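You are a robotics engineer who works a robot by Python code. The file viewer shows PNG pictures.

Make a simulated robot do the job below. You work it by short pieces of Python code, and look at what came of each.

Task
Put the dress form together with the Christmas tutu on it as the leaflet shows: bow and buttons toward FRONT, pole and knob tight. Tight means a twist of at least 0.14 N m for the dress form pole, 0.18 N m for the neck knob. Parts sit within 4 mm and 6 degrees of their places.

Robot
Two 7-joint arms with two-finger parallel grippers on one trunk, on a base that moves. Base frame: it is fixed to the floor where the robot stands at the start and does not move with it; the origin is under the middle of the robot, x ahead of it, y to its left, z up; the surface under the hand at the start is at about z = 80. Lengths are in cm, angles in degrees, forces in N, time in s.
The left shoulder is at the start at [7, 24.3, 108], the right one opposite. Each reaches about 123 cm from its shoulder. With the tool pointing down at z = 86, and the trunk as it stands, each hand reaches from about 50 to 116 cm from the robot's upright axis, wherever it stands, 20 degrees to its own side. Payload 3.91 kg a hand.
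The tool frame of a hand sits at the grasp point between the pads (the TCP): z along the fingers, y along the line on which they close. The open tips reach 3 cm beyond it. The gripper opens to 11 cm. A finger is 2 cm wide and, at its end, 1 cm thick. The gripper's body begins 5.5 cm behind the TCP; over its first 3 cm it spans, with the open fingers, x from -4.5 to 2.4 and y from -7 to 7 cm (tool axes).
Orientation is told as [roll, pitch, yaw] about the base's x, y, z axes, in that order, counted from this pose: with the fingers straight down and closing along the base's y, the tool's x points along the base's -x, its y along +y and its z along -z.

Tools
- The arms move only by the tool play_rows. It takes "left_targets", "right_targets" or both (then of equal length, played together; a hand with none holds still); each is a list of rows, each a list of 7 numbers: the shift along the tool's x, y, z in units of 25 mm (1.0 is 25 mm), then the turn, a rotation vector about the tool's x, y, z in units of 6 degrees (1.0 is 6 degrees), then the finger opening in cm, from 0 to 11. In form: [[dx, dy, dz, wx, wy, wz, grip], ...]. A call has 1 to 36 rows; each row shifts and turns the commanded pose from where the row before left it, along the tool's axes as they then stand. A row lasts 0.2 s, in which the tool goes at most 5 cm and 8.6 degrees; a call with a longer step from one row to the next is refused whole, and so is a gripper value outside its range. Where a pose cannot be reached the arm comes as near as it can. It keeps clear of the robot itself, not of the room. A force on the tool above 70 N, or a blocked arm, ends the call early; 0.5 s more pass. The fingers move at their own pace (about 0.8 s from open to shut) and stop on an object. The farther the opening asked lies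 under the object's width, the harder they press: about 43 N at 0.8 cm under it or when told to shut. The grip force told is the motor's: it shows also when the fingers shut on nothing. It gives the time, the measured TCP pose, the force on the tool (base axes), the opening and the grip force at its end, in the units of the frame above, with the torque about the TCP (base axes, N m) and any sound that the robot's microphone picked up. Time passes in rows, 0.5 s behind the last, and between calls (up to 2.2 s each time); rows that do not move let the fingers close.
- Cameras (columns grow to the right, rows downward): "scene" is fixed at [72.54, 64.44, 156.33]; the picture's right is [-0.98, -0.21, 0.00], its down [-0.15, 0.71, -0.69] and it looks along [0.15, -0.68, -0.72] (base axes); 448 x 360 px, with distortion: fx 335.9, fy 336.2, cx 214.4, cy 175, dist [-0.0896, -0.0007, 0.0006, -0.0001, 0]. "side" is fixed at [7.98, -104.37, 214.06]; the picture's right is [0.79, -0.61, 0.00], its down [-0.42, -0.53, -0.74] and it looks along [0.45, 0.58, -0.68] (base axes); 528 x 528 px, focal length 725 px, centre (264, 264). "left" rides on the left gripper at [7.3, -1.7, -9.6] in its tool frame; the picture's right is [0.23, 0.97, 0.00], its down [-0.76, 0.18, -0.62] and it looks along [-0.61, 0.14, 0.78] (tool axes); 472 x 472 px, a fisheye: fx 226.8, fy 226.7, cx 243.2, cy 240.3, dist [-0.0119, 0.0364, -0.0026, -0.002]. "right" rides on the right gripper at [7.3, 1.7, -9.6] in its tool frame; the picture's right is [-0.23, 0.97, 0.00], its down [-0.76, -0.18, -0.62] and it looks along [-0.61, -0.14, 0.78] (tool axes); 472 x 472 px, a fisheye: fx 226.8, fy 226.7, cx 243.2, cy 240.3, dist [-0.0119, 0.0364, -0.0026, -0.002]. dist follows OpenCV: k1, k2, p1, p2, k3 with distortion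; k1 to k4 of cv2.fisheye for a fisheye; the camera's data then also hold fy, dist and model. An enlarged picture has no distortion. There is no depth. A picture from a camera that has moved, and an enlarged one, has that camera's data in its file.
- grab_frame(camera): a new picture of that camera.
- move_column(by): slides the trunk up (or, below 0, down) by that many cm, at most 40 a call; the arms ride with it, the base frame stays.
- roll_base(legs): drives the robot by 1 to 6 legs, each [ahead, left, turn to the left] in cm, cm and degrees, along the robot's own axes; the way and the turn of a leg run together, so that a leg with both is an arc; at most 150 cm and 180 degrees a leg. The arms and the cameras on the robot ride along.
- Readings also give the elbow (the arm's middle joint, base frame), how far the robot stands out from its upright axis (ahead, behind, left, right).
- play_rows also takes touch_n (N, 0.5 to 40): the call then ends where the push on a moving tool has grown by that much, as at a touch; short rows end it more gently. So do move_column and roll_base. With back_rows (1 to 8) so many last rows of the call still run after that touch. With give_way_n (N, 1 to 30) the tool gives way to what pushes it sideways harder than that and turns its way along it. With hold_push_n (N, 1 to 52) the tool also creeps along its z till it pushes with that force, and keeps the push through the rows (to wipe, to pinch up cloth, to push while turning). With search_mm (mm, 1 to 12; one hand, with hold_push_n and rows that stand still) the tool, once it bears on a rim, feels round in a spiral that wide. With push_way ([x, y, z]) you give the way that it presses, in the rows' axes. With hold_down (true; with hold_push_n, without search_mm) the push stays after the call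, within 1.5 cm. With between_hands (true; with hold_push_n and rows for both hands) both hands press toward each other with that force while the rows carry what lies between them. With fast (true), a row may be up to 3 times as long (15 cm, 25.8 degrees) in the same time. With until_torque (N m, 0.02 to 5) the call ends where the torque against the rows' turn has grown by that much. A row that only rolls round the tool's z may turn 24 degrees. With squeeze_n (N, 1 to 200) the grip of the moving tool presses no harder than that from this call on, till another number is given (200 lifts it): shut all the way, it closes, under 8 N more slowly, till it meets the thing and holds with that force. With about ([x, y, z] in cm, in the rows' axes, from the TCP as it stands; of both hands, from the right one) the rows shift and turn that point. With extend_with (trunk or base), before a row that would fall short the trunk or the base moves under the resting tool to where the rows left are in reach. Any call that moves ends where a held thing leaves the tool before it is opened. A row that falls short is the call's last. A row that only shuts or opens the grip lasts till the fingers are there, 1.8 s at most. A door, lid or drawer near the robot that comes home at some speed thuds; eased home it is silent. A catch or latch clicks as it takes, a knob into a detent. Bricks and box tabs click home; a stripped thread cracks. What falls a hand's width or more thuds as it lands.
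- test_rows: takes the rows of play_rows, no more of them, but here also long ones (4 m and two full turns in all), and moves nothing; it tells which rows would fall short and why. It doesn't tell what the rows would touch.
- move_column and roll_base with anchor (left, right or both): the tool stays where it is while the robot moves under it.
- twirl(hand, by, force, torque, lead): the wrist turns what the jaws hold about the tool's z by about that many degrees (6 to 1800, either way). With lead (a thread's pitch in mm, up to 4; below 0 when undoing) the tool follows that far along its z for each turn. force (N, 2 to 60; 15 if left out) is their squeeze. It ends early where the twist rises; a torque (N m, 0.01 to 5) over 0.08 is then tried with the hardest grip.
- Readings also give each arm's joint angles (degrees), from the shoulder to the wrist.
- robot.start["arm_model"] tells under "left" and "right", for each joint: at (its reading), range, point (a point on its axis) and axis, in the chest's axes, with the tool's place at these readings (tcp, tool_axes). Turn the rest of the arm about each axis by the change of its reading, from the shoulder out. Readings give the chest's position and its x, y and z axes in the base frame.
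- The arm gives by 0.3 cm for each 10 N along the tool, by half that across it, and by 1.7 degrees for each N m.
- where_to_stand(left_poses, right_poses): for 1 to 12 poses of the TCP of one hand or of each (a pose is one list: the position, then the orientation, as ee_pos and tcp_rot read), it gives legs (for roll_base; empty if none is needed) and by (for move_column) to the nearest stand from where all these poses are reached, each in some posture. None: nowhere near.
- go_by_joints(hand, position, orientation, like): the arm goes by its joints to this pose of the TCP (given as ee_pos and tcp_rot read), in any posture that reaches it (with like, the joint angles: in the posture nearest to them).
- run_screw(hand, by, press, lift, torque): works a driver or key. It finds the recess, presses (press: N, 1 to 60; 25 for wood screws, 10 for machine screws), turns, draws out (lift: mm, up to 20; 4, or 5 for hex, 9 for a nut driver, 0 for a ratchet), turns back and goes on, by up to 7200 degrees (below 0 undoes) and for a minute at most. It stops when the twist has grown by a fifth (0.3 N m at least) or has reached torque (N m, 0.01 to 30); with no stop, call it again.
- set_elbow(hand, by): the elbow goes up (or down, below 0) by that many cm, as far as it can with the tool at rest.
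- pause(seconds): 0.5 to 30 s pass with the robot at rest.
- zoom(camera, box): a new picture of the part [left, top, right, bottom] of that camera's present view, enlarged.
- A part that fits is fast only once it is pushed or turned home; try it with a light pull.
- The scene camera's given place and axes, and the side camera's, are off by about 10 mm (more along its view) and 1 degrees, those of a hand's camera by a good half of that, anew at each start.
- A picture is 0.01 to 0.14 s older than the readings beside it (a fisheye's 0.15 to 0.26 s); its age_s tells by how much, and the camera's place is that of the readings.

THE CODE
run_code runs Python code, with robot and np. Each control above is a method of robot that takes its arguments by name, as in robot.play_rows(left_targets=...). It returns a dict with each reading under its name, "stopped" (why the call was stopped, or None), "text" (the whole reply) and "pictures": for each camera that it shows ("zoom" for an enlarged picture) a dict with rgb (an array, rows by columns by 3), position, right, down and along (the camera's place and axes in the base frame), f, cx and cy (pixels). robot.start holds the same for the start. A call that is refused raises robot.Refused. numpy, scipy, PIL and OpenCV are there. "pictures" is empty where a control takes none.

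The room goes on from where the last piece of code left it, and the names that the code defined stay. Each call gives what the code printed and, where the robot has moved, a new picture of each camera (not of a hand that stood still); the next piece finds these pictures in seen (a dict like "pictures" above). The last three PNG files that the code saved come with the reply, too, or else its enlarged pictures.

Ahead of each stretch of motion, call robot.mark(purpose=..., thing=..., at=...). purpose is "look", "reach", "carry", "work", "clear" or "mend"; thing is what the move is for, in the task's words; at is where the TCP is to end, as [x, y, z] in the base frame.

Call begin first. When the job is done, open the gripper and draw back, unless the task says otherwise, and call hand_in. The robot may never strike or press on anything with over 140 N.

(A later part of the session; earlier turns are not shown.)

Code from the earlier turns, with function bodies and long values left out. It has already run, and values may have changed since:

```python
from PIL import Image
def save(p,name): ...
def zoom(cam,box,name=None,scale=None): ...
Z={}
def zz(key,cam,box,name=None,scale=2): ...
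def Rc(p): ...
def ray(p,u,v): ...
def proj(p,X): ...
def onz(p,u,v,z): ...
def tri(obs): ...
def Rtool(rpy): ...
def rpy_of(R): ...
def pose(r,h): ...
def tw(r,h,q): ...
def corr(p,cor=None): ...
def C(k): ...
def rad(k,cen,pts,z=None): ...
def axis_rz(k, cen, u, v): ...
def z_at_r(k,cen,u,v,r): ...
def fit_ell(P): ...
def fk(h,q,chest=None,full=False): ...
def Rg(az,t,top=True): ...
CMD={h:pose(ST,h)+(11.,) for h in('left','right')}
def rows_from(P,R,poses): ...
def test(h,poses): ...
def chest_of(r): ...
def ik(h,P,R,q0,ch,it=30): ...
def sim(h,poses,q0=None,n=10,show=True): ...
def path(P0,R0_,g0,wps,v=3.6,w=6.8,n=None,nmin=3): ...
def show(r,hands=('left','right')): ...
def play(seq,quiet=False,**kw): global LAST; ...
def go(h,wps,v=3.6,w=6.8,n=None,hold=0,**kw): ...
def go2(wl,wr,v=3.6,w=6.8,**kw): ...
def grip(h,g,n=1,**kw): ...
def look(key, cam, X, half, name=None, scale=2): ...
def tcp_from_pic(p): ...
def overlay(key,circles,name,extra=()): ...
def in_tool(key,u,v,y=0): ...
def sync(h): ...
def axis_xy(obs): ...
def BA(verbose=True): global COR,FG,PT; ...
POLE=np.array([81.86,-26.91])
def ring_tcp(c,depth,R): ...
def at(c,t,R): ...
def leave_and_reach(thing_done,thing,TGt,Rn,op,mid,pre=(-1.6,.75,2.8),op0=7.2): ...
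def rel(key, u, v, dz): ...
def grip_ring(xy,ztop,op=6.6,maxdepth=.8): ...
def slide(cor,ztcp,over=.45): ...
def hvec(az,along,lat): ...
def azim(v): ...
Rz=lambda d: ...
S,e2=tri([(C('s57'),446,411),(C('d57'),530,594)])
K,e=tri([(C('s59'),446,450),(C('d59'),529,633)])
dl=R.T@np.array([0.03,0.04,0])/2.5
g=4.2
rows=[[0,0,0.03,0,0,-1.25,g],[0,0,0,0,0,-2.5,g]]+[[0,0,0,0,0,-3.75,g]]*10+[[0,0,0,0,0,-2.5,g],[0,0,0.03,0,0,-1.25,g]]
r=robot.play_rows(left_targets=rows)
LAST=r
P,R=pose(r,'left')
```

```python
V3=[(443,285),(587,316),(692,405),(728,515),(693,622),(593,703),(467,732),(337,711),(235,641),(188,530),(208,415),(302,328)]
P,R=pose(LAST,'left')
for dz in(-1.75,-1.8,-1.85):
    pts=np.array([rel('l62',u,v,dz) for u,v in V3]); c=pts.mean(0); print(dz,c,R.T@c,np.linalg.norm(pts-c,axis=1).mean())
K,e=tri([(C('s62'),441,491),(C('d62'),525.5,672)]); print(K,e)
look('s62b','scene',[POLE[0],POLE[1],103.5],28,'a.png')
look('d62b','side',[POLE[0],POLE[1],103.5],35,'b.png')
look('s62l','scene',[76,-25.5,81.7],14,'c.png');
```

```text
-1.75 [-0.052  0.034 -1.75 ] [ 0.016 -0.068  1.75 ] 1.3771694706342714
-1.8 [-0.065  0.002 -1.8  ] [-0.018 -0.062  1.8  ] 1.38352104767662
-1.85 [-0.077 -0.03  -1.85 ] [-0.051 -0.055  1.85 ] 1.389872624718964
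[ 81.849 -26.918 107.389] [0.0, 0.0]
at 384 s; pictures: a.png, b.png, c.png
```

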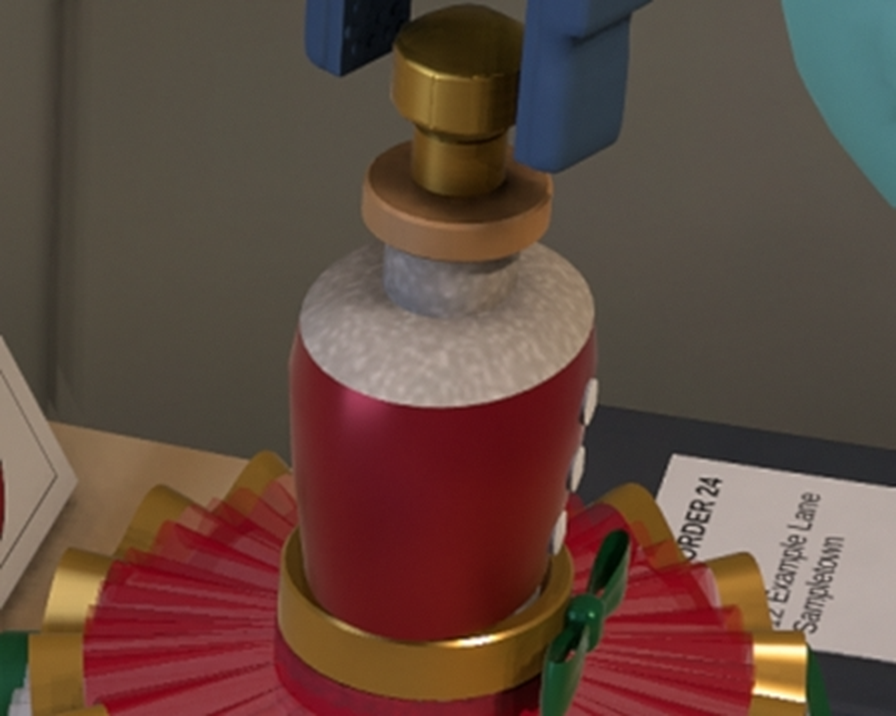

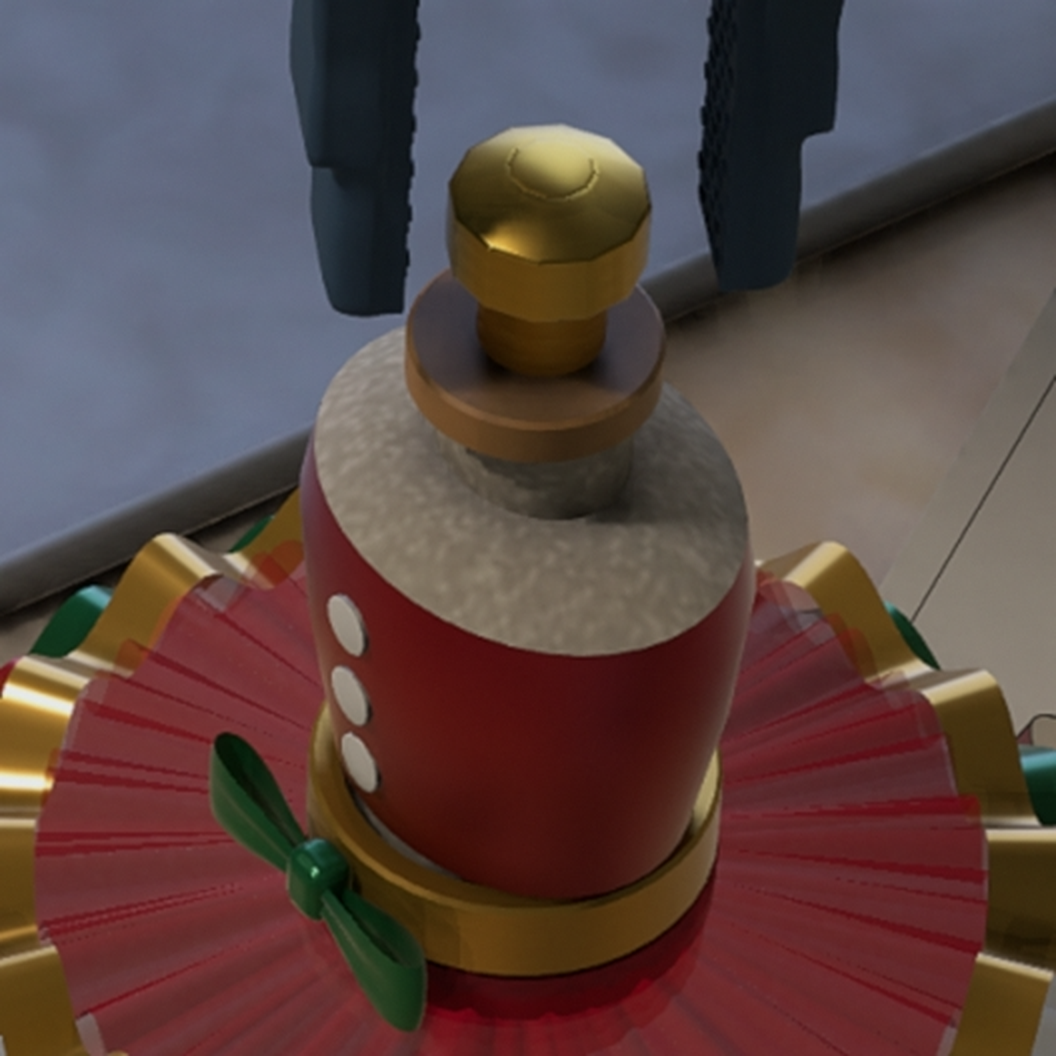

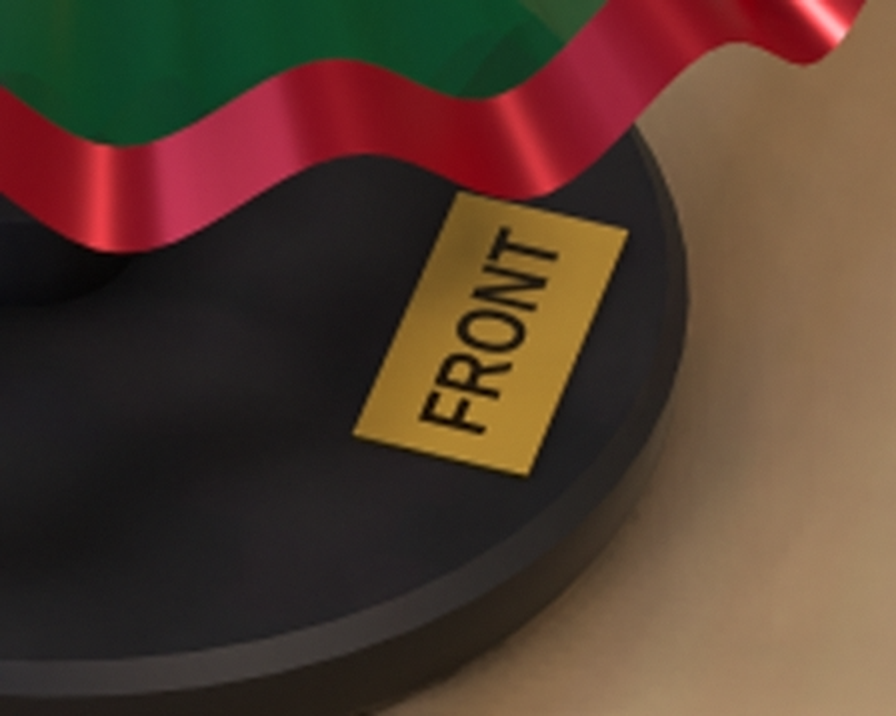

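```python
r=robot.play_rows(left_targets=[[0,-0.016,0,0,0,0,0],[0,0,0,0,0,0,0],[0,0,0,0,0,0,0]],squeeze_n=40); LAST=r; CMD['left']=pose(r,'left')+(0,); show(r,('left',))
y0=r['left_tcp_rot'][2]
rows=[[0,0,0,0,0,0,0]]*2+[[0,0,0,0,0,0.7,0]]*34
r=robot.play_rows(left_targets=rows,hold_push_n=12,until_torque=0.21); LAST=r; CMD['left']=pose(r,'left')+(0,)
print(r['text']); print('turned',(y0-r['left_tcp_rot'][2])%360)
look('s63','scene',[POLE[0],POLE[1],109],16,'a.png')
look('d63b','side',[POLE[0],POLE[1],103.5],35,'b.png')
look('s63l','scene',[76,-25.5,81.7],14,'c.png');
```

```text
t 385.0 stopped: None
left pos [ 81.8  -26.85 111.97] err [0. 0. 0.] [0. 0. 0.] F [-1.8, 1.1, 2.5] T [-0.03, -0.03, -0.04] open 2.63 grip 43.6 
   q [102.0, -1.2, -91.7, 68.7, -78.7, 91.7, 126.9] elbow [59.95, 19.61, 129.13]
{"left joints allow a turn about the tool's z of": [290.0, -50.0], 'robot x, y, heading': [-0.08, -0.12, -0.1], 'chest position': [1.28, -0.6, 117.88]}
time: 391.3
left_ee_pos: [81.82, -26.87, 111.94]
left_tcp_rot: [0.5, 0.3, 147.8]
left_wrist_force: [-0.3, -1.7, -0.4]
left_torque: [-0.06, -0.03, -0.09]
left_opening: 2.63
left_grip_force: 42.3
left_joint angles: [99.7, -1.1, -88.0, 68.7, -81.9, 94.1, 38.1]
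left_elbow: [60.14, 19.3, 126.99]
right_ee_pos: [84.07, -48.06, 112.0]
right_tcp_rot: [-0.1, 0.1, -111.9]
right_wrist_force: [-0.4, -0.1, -0.3]
right_torque: [-0.05, 0.03, 0.01]
right_opening: 4.44
right_grip_force: 0.0
right_joint angles: [91.1, 57.8, -76.1, 87.5, -90.5, 104.5, -38.4]
right_elbow: [38.79, -68.02, 119.4]
left joints allow a turn about the tool's z of: [200.0, -140.0]
trunk travel left (down, up): [-62.4, 31.6]
robot x, y, heading: [-0.08, -0.12, -0.1]
stands out: [91.5, 27.0, 30.6, 77.5]
chest position: [1.35, -0.66, 117.85]
chest axes: [[0.9999, 0.0, -0.0112], [0.0, 1.0, 0.0052], [0.0112, -0.0052, 0.9999]]
stopped in row 24 (left hand): the torque grew by the amount asked; the commanded pose is now the measured one
turned 89.19999999999999
at 391 s; pictures: scene, left, side, a.png, b.png, c.png
```

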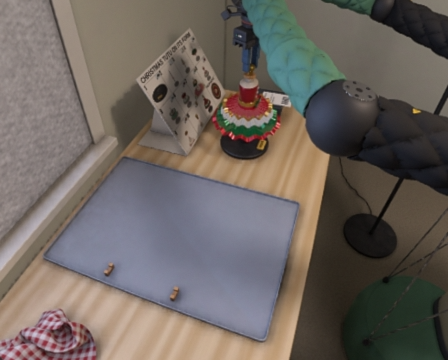

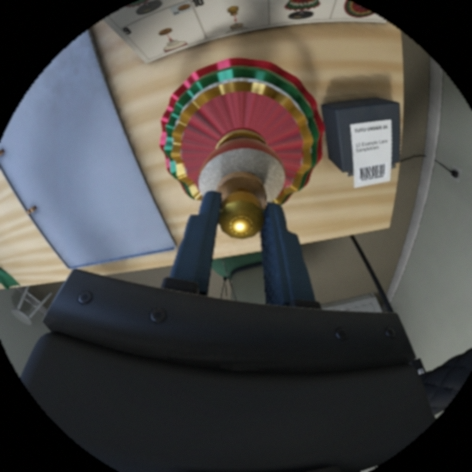

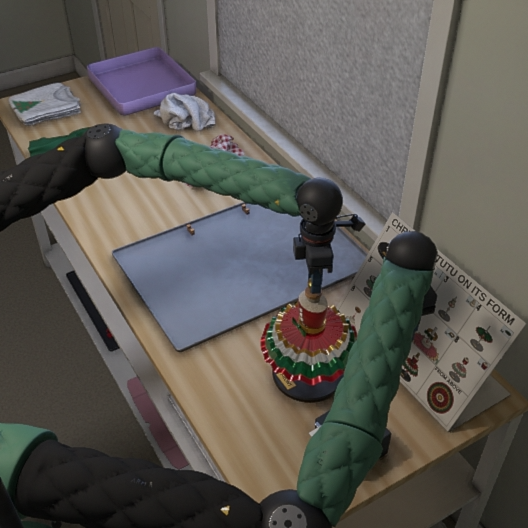

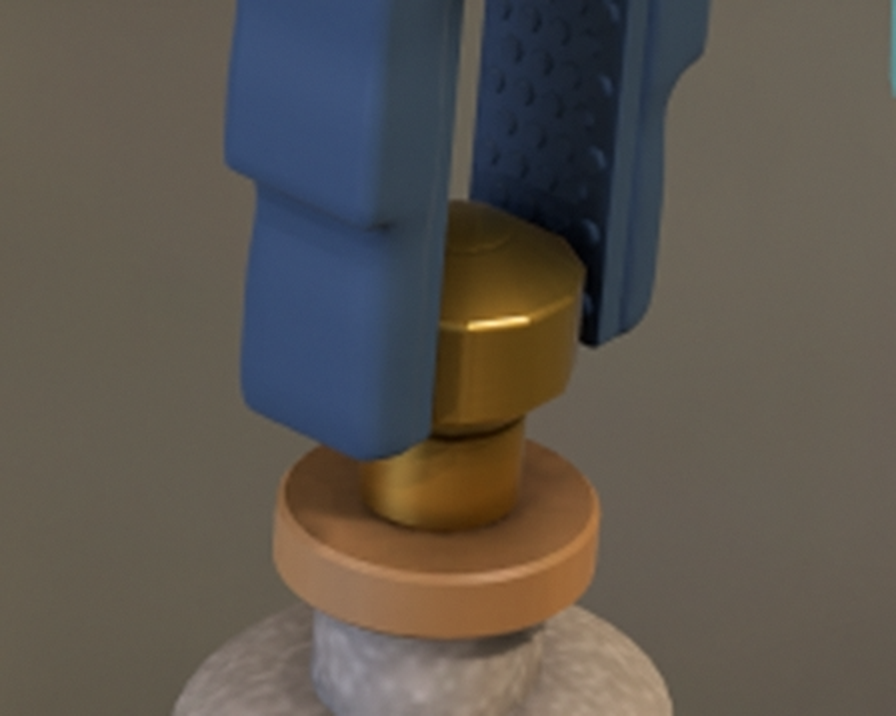

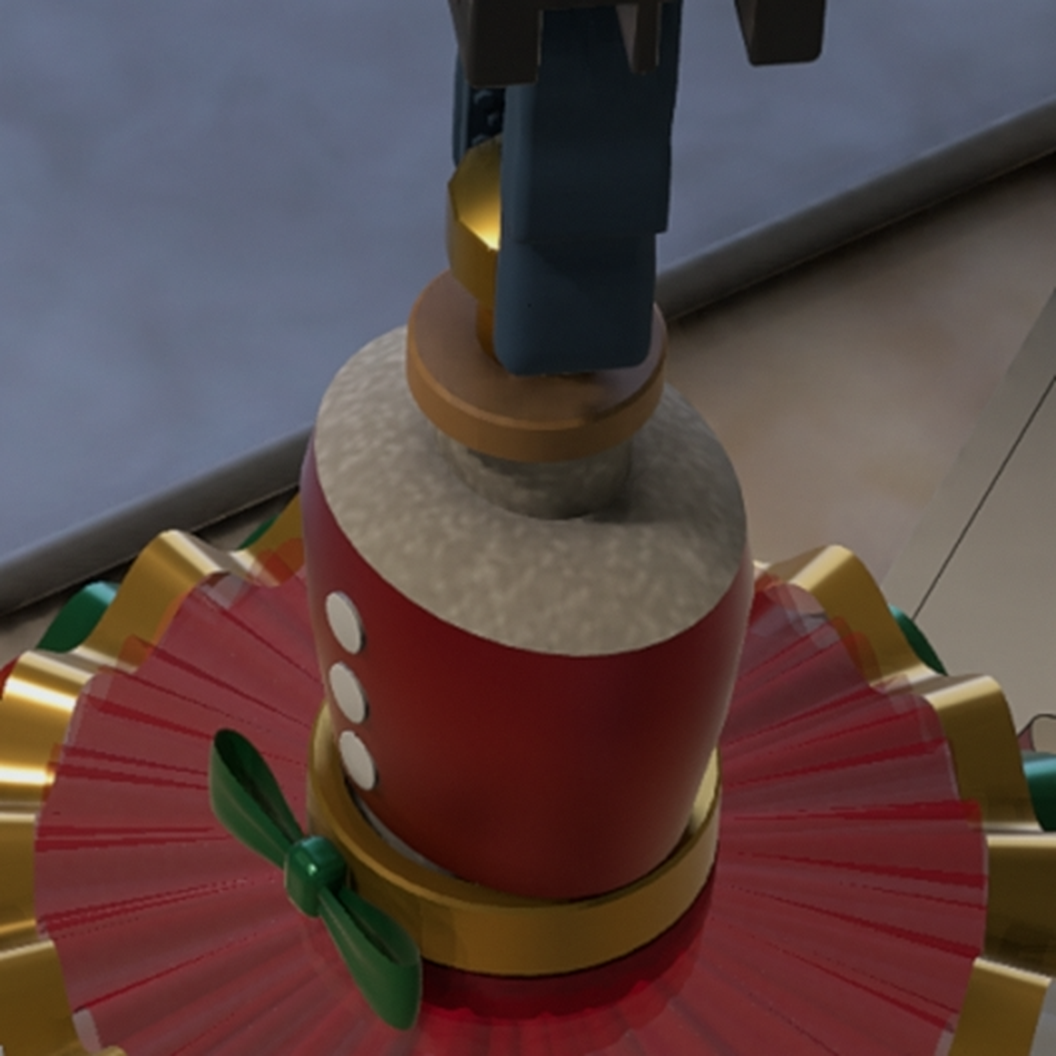

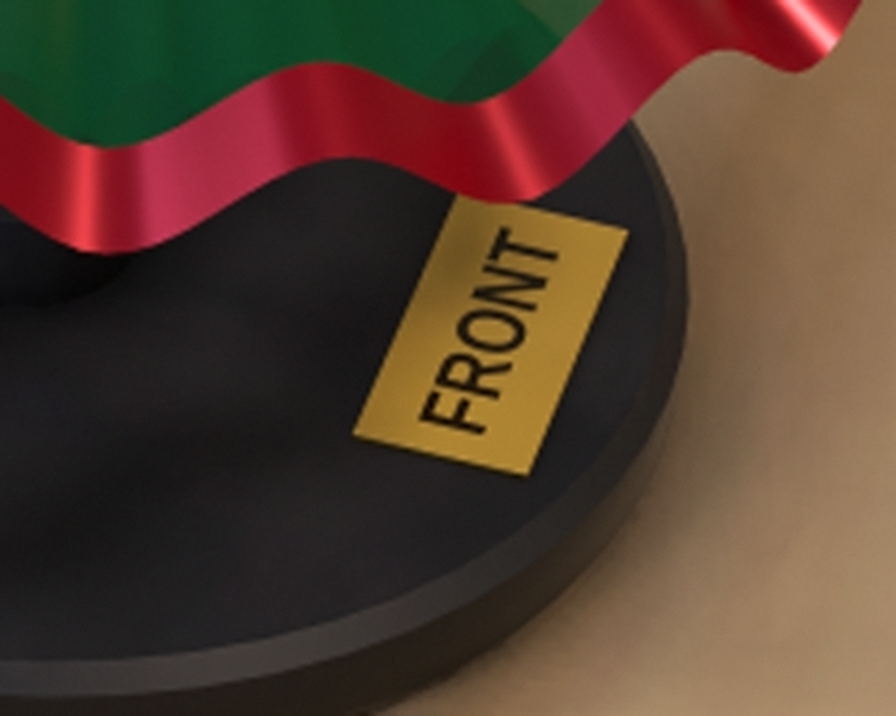

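```python
y0=LAST['left_tcp_rot'][2]
rows=[[0,0,0,0,0,0,0]]*3+[[0,0,0,0,0,0.5/6,0]]*4+[[0,0,0,0,0,0,0]]*2
r=robot.play_rows(left_targets=rows,hold_push_n=12,hold_down=True,until_torque=0.42); LAST=r; CMD['left']=pose(r,'left')+(0,)
print(r['text']); print('turned',(y0-r['left_tcp_rot'][2]))
T=[r['left_torque']]
for i in range(3):
    r=robot.pause(seconds=0.5); LAST=r; T.append(r['left_torque']); print(r['left_torque'],r.get('left_mean force'),r['left_tcp_rot'])
print(np.mean(T,0))
look('d64b','side',[POLE[0],POLE[1],103.5],35,'b.png')
look('s64l','scene',[76,-25.5,81.7],14,'c.png');
```

```text
time: 393.8
left_ee_pos: [81.81, -26.86, 111.94]
left_tcp_rot: [0.5, 0.5, 146.4]
left_wrist_force: [1.1, -3.0, 11.5]
left_mean force: [0.38, -1.99, 11.8]
left_still pressing with: 12
left_torque: [0.02, -0.01, 0.15]
left_opening: 2.63
left_grip_force: 42.3
left_joint angles: [99.5, -1.1, -88.0, 68.6, -82.1, 94.0, 36.7]
left_elbow: [60.13, 19.5, 126.91]
right_ee_pos: [84.0, -48.05, 112.04]
right_tcp_rot: [-0.1, 0.1, -111.9]
right_wrist_force: [-0.3, -0.2, 0.3]
right_mean force: [-0.14, -0.01, -0.14]
right_torque: [0.02, 0.01, 0.01]
right_opening: 4.44
right_grip_force: 0.0
right_joint angles: [91.1, 57.8, -76.1, 87.4, -90.5, 104.4, -38.5]
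right_elbow: [39.12, -68.0, 119.2]
left joints allow a turn about the tool's z of: [200.0, -140.0]
trunk travel left (down, up): [-62.4, 31.6]
robot x, y, heading: [-0.08, -0.12, -0.1]
stands out: [91.4, 27.0, 30.6, 77.4]
chest position: [1.11, -0.54, 117.9]
chest axes: [[1.0, 0.0, -0.0099], [0.0, 1.0, 0.0049], [0.0099, -0.0049, 0.9999]]
turned 1.4000000000000057
[-0.01, 0.05, 0.16] [0.13, -2.0, 12.38] [0.5, 0.5, 146.3]
[-0.01, 0.0, 0.07] [0.26, -2.08, 12.3] [0.5, 0.5, 146.3]
[-0.02, -0.03, 0.09] [0.62, -2.43, 12.1] [0.5, 0.5, 146.3]
[-0.005  0.003  0.117]
at 395 s; pictures: scene, side, b.png, c.png
```

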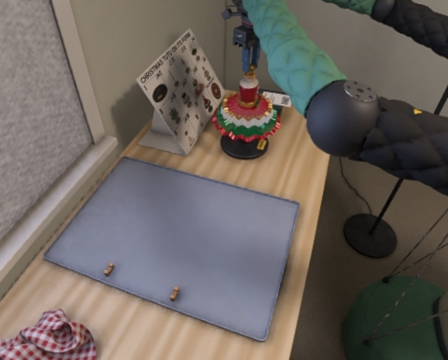

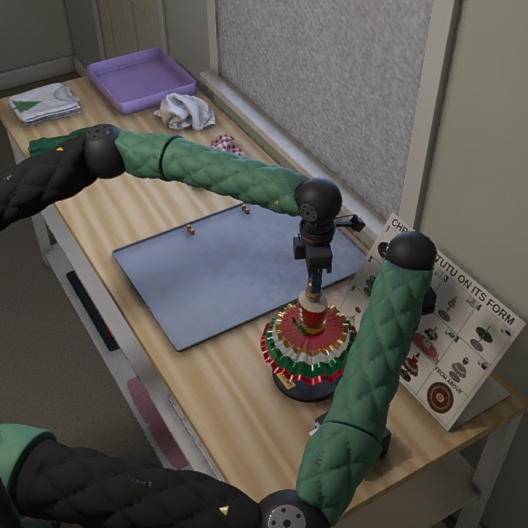

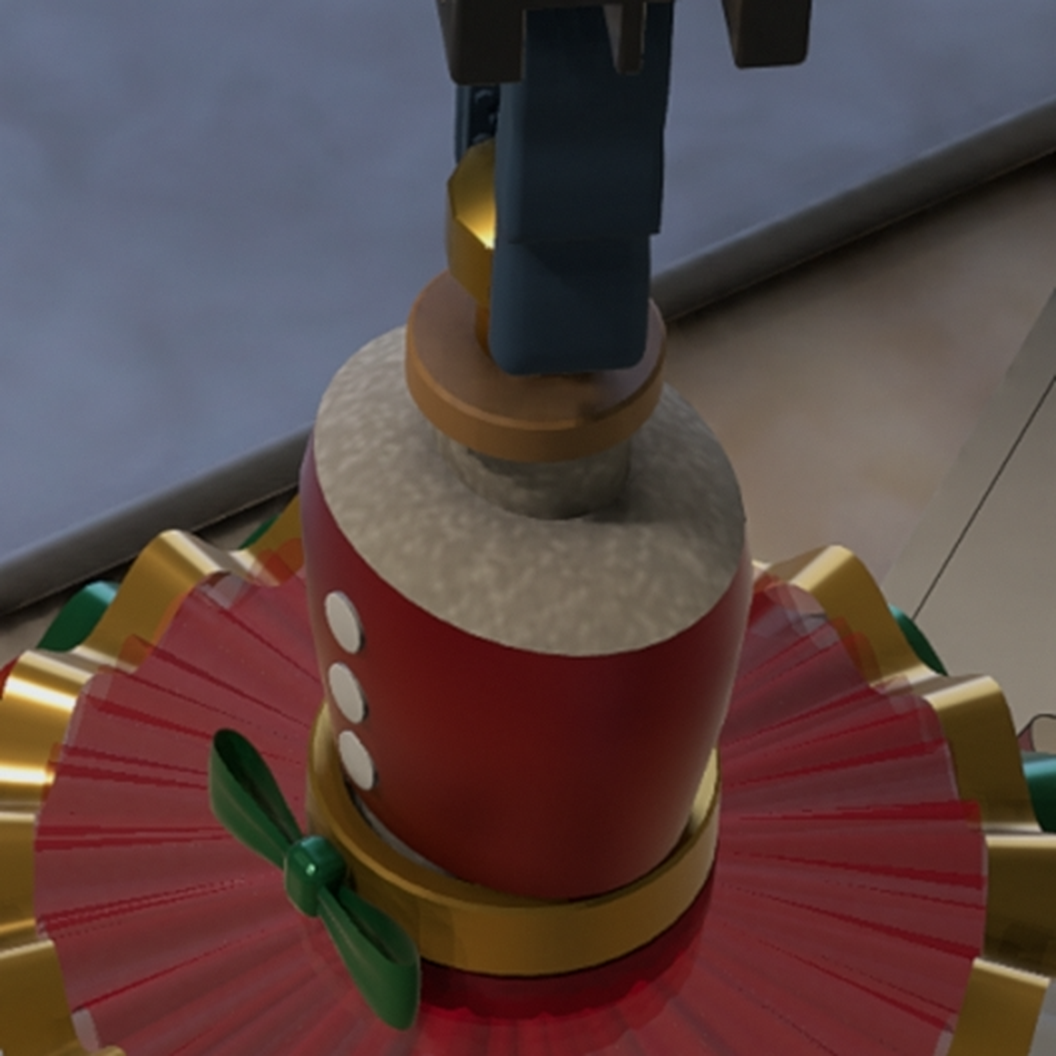

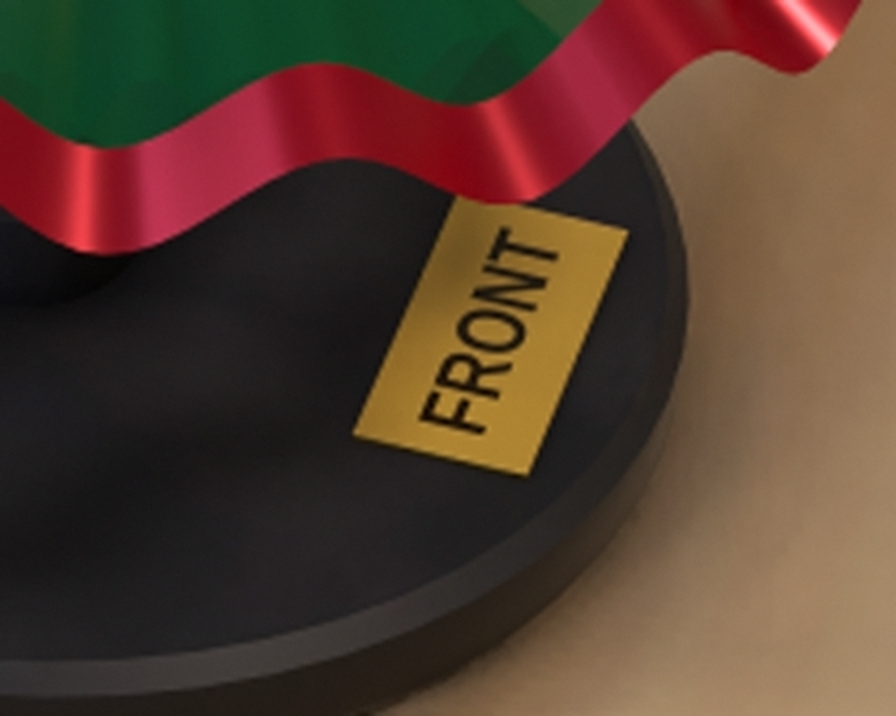

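```python
P,R=pose(LAST,'left')
look('l64','left',[P[0],P[1],P[2]-2.1],40)
y0=LAST['left_tcp_rot'][2]
rows=[[0,0,0,0,0,0,0]]*1+[[0,0,0,0,0,0.5/6,0]]*8+[[0,0,0,0,0,0,0]]*1
r=robot.play_rows(left_targets=rows,hold_push_n=12,hold_down=True,until_torque=0.19); LAST=r; CMD['left']=pose(r,'left')+(0,)
show(r,('left',)); print('turned',(y0-r['left_tcp_rot'][2]))
T=[r['left_torque']]
for i in range(2):
    r=robot.pause(seconds=0.5); LAST=r; T.append(r['left_torque']); print(r['left_torque'],r.get('left_mean force'),r['left_tcp_rot'])
print(np.mean(T,0))
look('l65','left',[P[0],P[1],P[2]-2.1],40)
a=np.hstack([Z['l64']['rgb'],Z['l65']['rgb']]); Image.fromarray(a).resize((a.shape[1]*2,a.shape[0]*2),Image.LANCZOS).save('a.png')
look('d65b','side',[POLE[0],POLE[1],103.5],35,'b.png')
look('s65l','scene',[76,-25.5,81.7],14,'c.png');
```

```text
t 399.1 stopped: None
left pos [ 81.81 -26.85 111.94] err [0. 0. 0.] [0. 0. 0.] F [0.2, -2.0, 11.7] T [0.07, 0.01, 0.2] open 2.63 grip 42.8 
   q [99.4, -1.1, -87.8, 68.6, -82.2, 94.0, 32.9] elbow [60.26, 19.62, 126.73]
{"left joints allow a turn about the tool's z of": [200.0, -140.0], 'robot x, y, heading': [-0.08, -0.12, -0.1], 'chest position': [1.1, -0.54, 117.9]}
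turned 3.700000000000017
[-0.04, 0.05, 0.12] [0.23, -2.53, 11.92] [0.6, 0.5, 142.5]
[0.0, 0.04, 0.08] [0.31, -2.46, 12.71] [0.6, 0.6, 142.3]
[0.01  0.033 0.133]
at 400 s; pictures: scene, left, side, a.png, b.png, c.png
```

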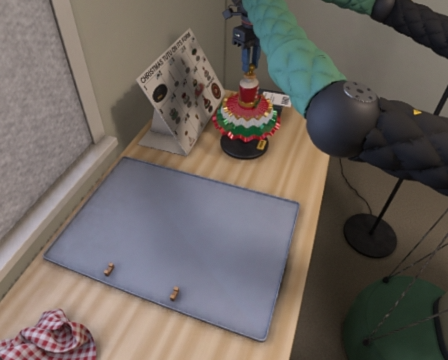

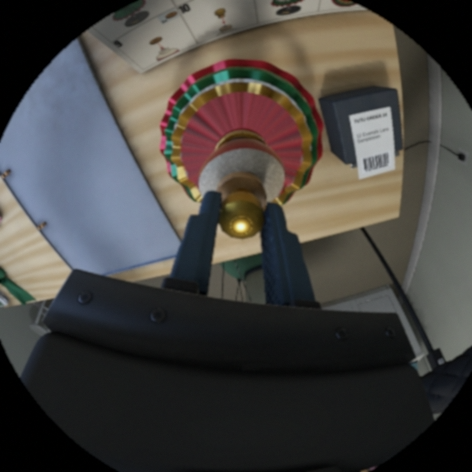

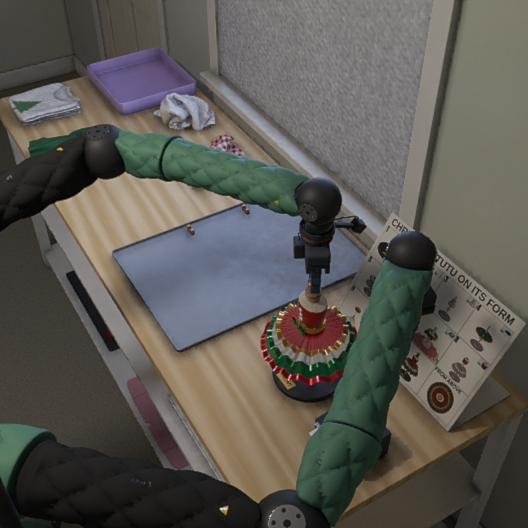

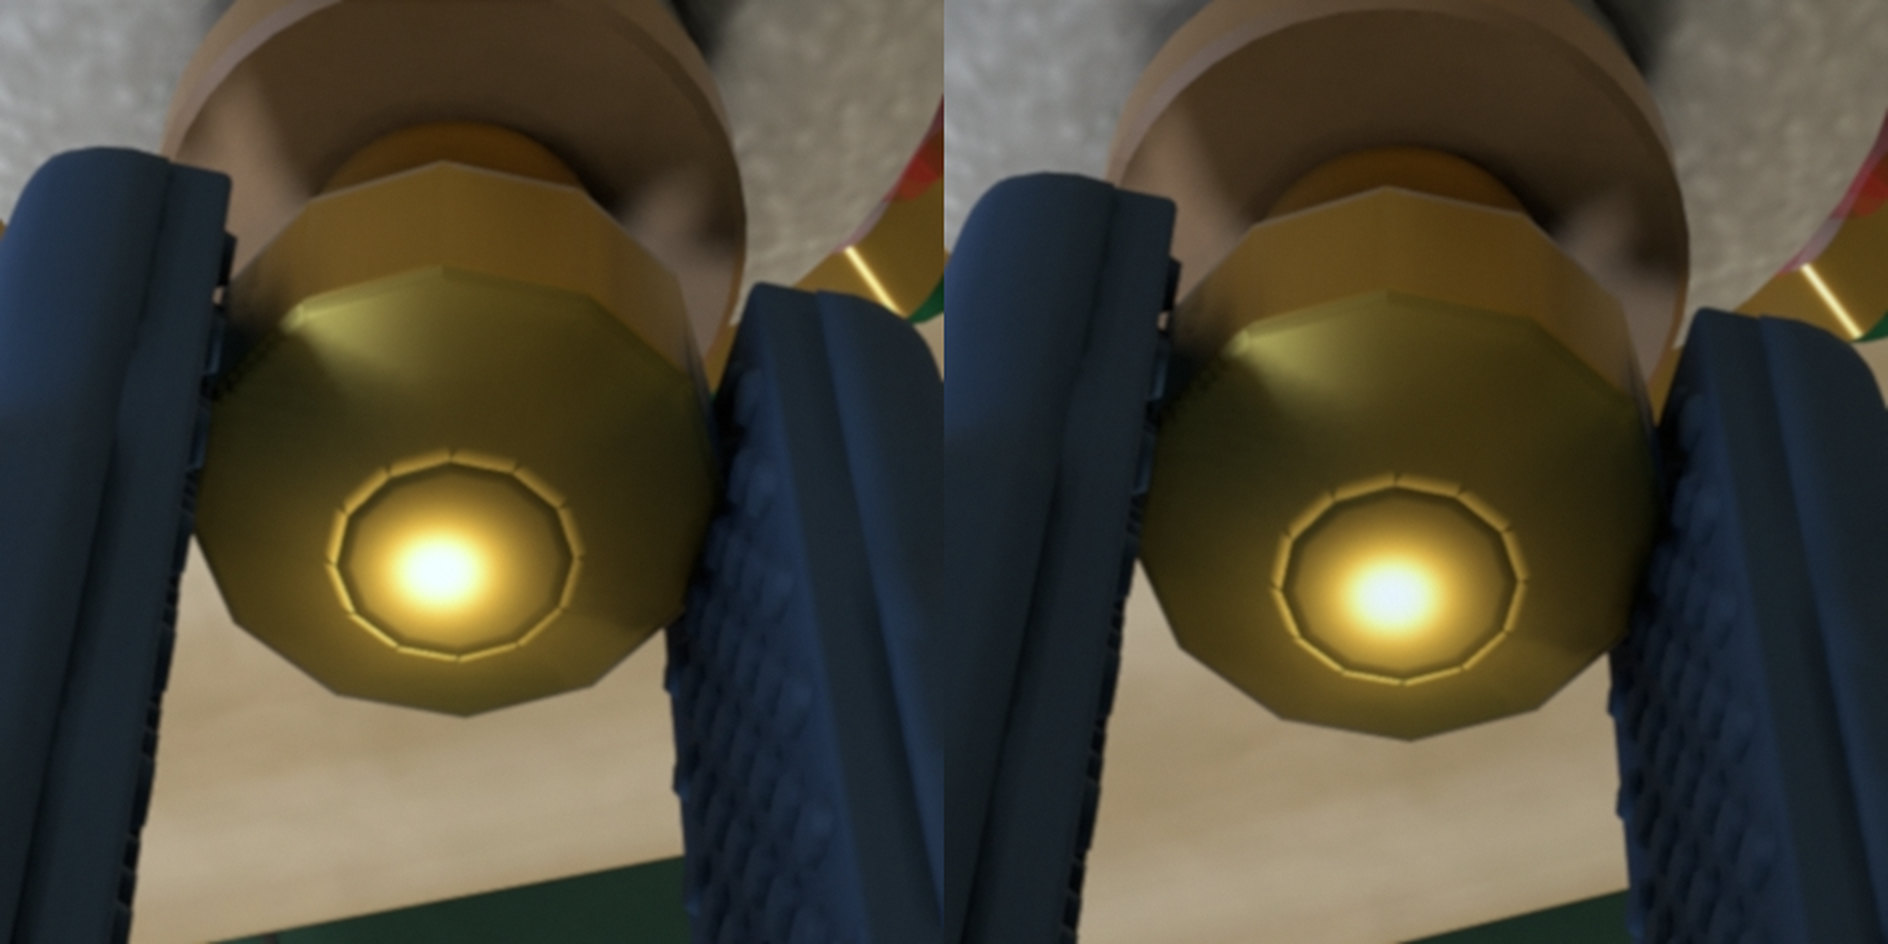

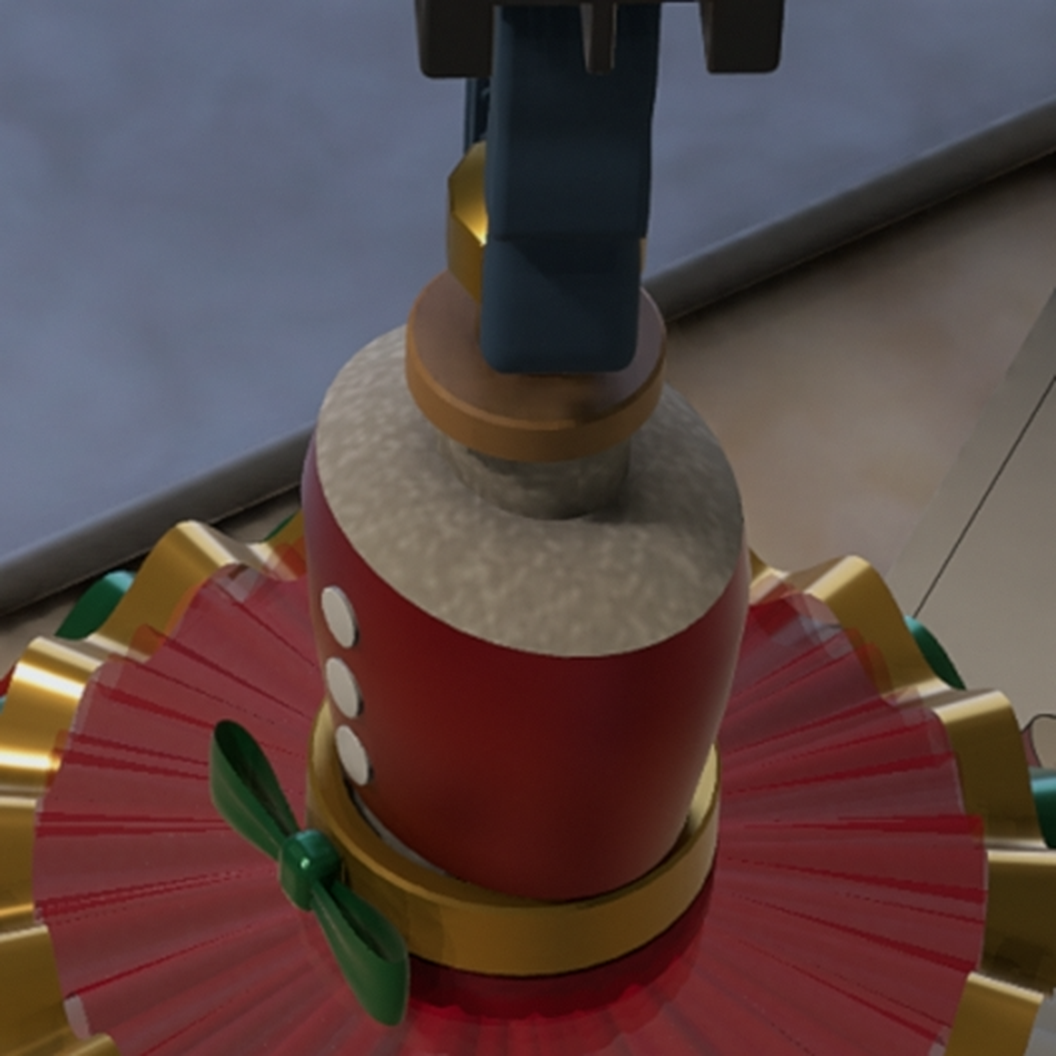

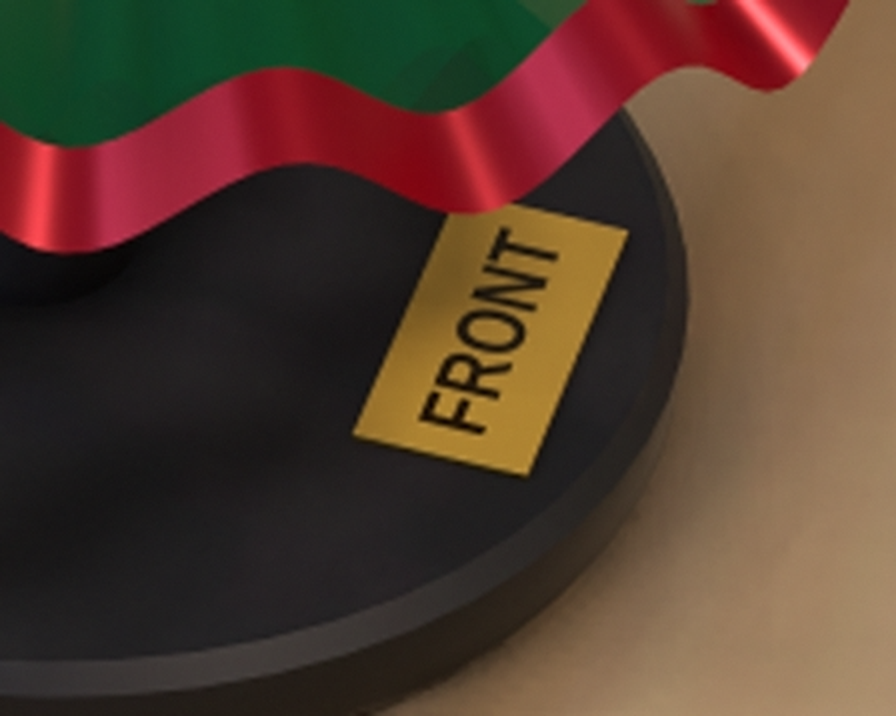

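```python
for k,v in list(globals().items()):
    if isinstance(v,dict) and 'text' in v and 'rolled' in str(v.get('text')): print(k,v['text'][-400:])
for k,v in Z.items():
    s=v.get('state')
    if isinstance(s,dict) and 'rolled' in str(s.get('text')): print(k,s['text'][-330:],'\n')
look('s65b','scene',[POLE[0],POLE[1],103.5],28,'a.png')
# rotation of the dress from the lowest layer's hem, scene camera
for k,u,v in[('s62l',805,65),('s63l',795,71),('s65l',768,90)]:
    X=onz(C(k),u,v,87.0); print(k,np.degrees(np.arctan2(X[1]-POLE[1],X[0]-POLE[0]))%360,np.hypot(X[0]-POLE[0],X[1]-POLE[1]))
L=np.array([onz(C('s65l'),u,v,81.69) for u,v in[(353,434),(528,475),(628,231)]]); m=(L[0]+L[2])/2
print('label',np.degrees(np.arctan2(m[1]-POLE[1],m[0]-POLE[0]))%360, np.degrees(np.arctan2(*(L[2]-L[1])[[1,0]]))%360-90)
```

```text
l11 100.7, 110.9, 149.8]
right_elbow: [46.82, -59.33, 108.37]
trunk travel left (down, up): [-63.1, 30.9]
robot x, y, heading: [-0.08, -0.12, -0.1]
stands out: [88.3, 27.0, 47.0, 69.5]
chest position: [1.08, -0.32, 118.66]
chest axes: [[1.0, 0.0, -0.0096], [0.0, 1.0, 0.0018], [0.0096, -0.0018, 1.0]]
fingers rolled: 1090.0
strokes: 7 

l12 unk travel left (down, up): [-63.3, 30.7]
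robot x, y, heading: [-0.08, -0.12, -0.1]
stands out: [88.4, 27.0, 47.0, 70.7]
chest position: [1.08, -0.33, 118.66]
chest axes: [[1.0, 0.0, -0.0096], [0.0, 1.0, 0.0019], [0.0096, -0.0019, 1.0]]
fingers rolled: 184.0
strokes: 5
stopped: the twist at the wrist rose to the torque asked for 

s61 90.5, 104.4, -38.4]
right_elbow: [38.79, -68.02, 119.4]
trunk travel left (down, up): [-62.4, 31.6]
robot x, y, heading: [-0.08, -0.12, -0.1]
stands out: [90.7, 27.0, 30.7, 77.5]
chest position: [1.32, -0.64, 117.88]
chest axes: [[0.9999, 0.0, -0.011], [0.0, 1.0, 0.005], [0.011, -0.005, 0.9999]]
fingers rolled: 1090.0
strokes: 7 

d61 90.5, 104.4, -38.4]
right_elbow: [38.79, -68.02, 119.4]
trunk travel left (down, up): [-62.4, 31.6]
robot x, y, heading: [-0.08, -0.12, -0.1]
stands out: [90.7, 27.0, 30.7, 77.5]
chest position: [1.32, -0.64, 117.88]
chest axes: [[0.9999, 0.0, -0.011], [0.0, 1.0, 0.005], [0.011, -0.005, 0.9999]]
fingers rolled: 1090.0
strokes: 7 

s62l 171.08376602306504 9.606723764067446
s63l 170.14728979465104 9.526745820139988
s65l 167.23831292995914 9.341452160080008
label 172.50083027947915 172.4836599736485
at 400 s; pictures: a.png
```

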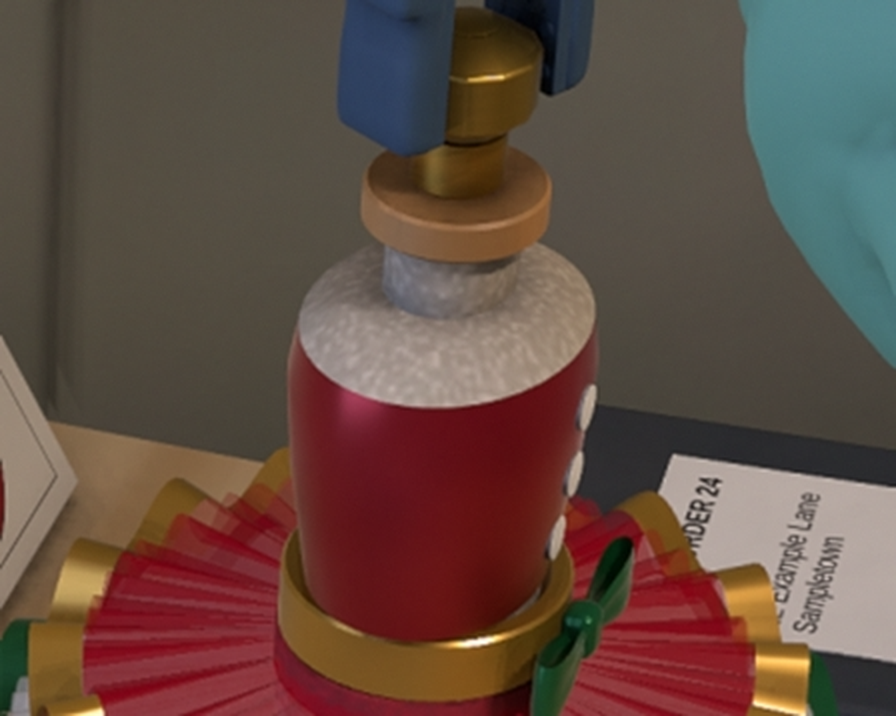

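```python
def az(X,c=POLE): return np.degrees(np.arctan2(X[1]-c[1],X[0]-c[0]))%360
for nm,a,b,c,d in[('btn1',(592,401),(347,625),(587.5,408),(339,617)),('btn2',(577,468),(350,695),(574,473),(343,688)),('btn3',(560,531),(360,763),(556,537),(352,755)),('knot',(584,621),(316,878),(578,627),(307,869))]:
    X,e=tri([(C('s62b'),*a),(C('d62b'),*b)]); Y,e2=tri([(C('s65b'),*c),(C('d65b'),*d)])
    print(nm,X,e,Y,e2,az(X),az(Y),az(Y)-az(X))
# warp-based rotation of the red layer: search the angle that maps the old side picture on the new one
import cv2
def grid(key,ang,rs,zs,th):
    c=C(key); out=[]
    for r_,z_ in zip(rs,zs):
        uv=np.array([proj(c,[POLE[0]+r_*np.cos(t+ang),POLE[1]+r_*np.sin(t+ang),z_]) for t in th])/2
        out.append(cv2.remap(Z[key]['rgb'].astype(np.float32),uv[:,0].astype(np.float32)[None]-.25,uv[:,1].astype(np.float32)[None]-.25,cv2.INTER_LINEAR)[0])
    return np.array(out)
look('s65w','scene',[POLE[0],POLE[1],95],45,'a.png'); look('d65w','side',[POLE[0],POLE[1],95],70,'b.png')
look('l65w','left',[POLE[0],POLE[1],100],110,'c.png');
```

```text
btn1 [ 78.831 -26.533 103.174] [0.0, 0.0] [ 78.879 -26.317 103.133] [0.01, 0.01] 172.90714497466695 168.74845121375017 -4.158693760916776
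btn2 [ 78.969 -26.532 101.66 ] [0.02, 0.02] [ 78.997 -26.357 101.644] [0.03, 0.03] 172.55997780862822 169.06333163106217 -3.496646177566049
btn3 [ 79.173 -26.594 100.166] [0.02, 0.02] [ 79.213 -26.388 100.141] [0.03, 0.03] 173.28556942151405 168.84138548159726 -4.4441839399167975
knot [ 78.484 -26.556  98.193] [0.04, 0.04] [ 78.546 -26.325  98.168] [0.07, 0.07] 174.00774959073388 169.98711297718876 -4.020636613545122
at 400 s; pictures: a.png, b.png, c.png
```

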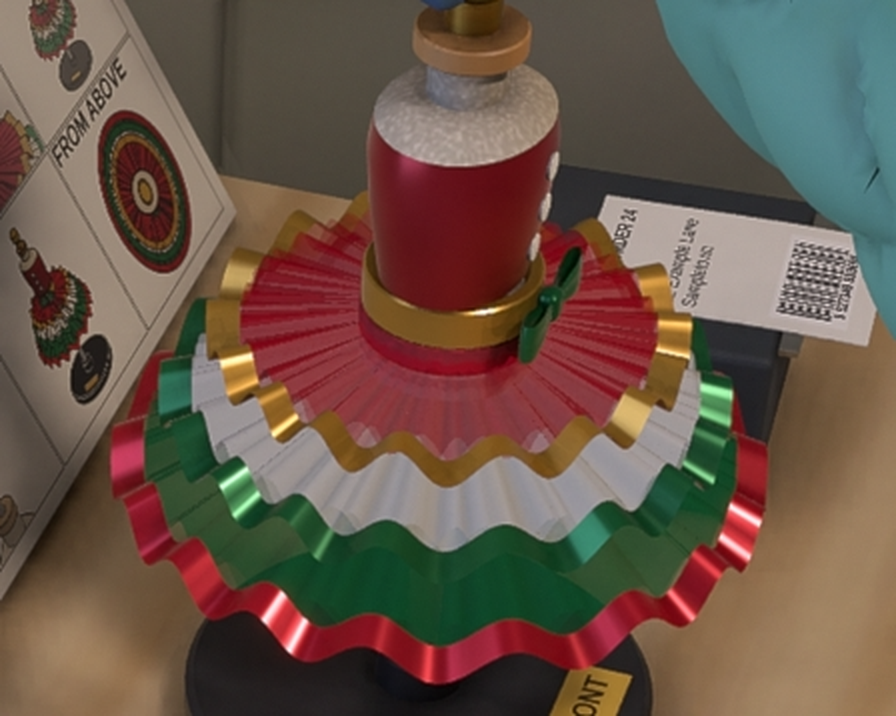

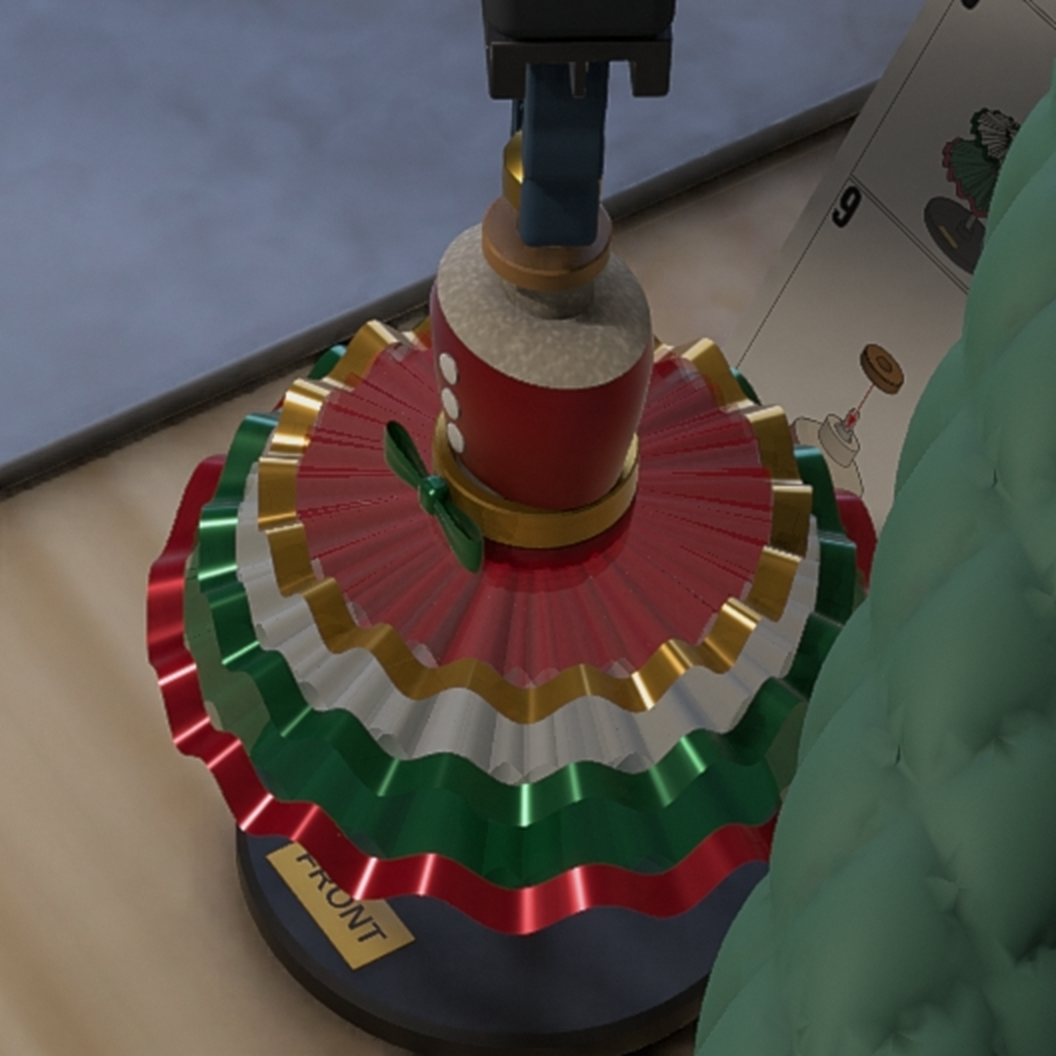

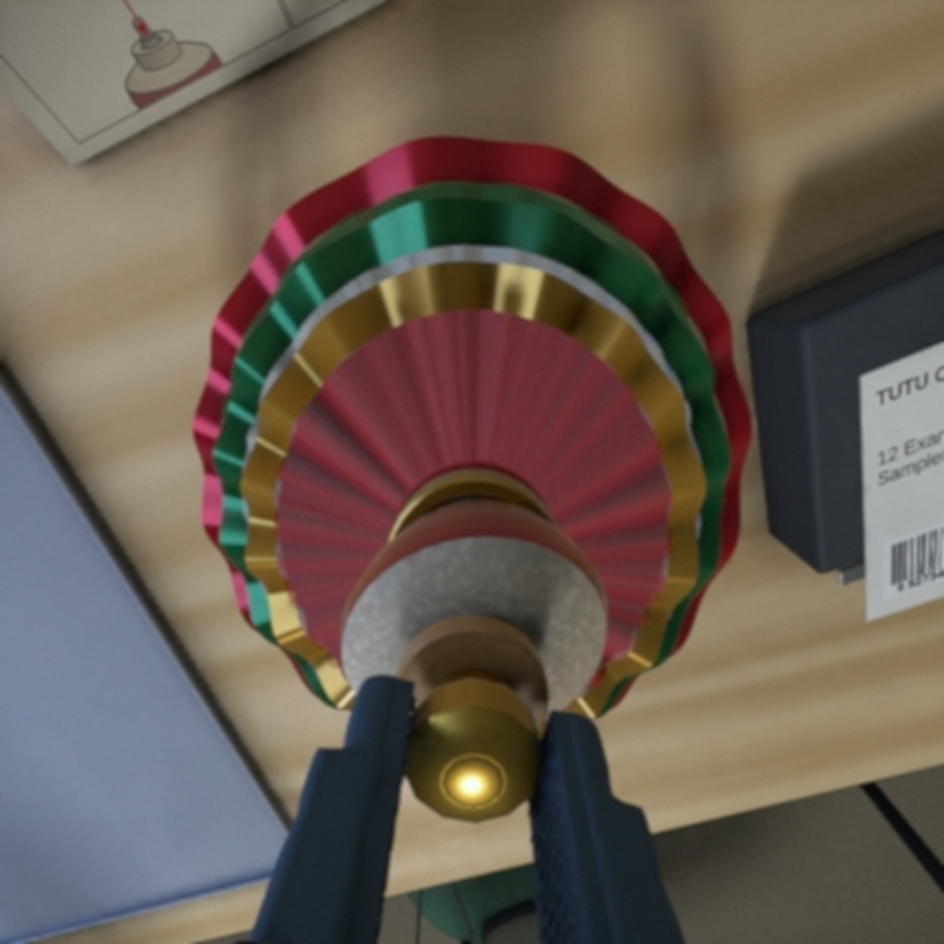

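```python
look('s66','scene',[POLE[0]-0.6,POLE[1],101.2],19,'a.png')
look('d66','side',[POLE[0]-0.6,POLE[1],101.2],27,'b.png');
```

```text
at 400 s; pictures: a.png, b.png
```

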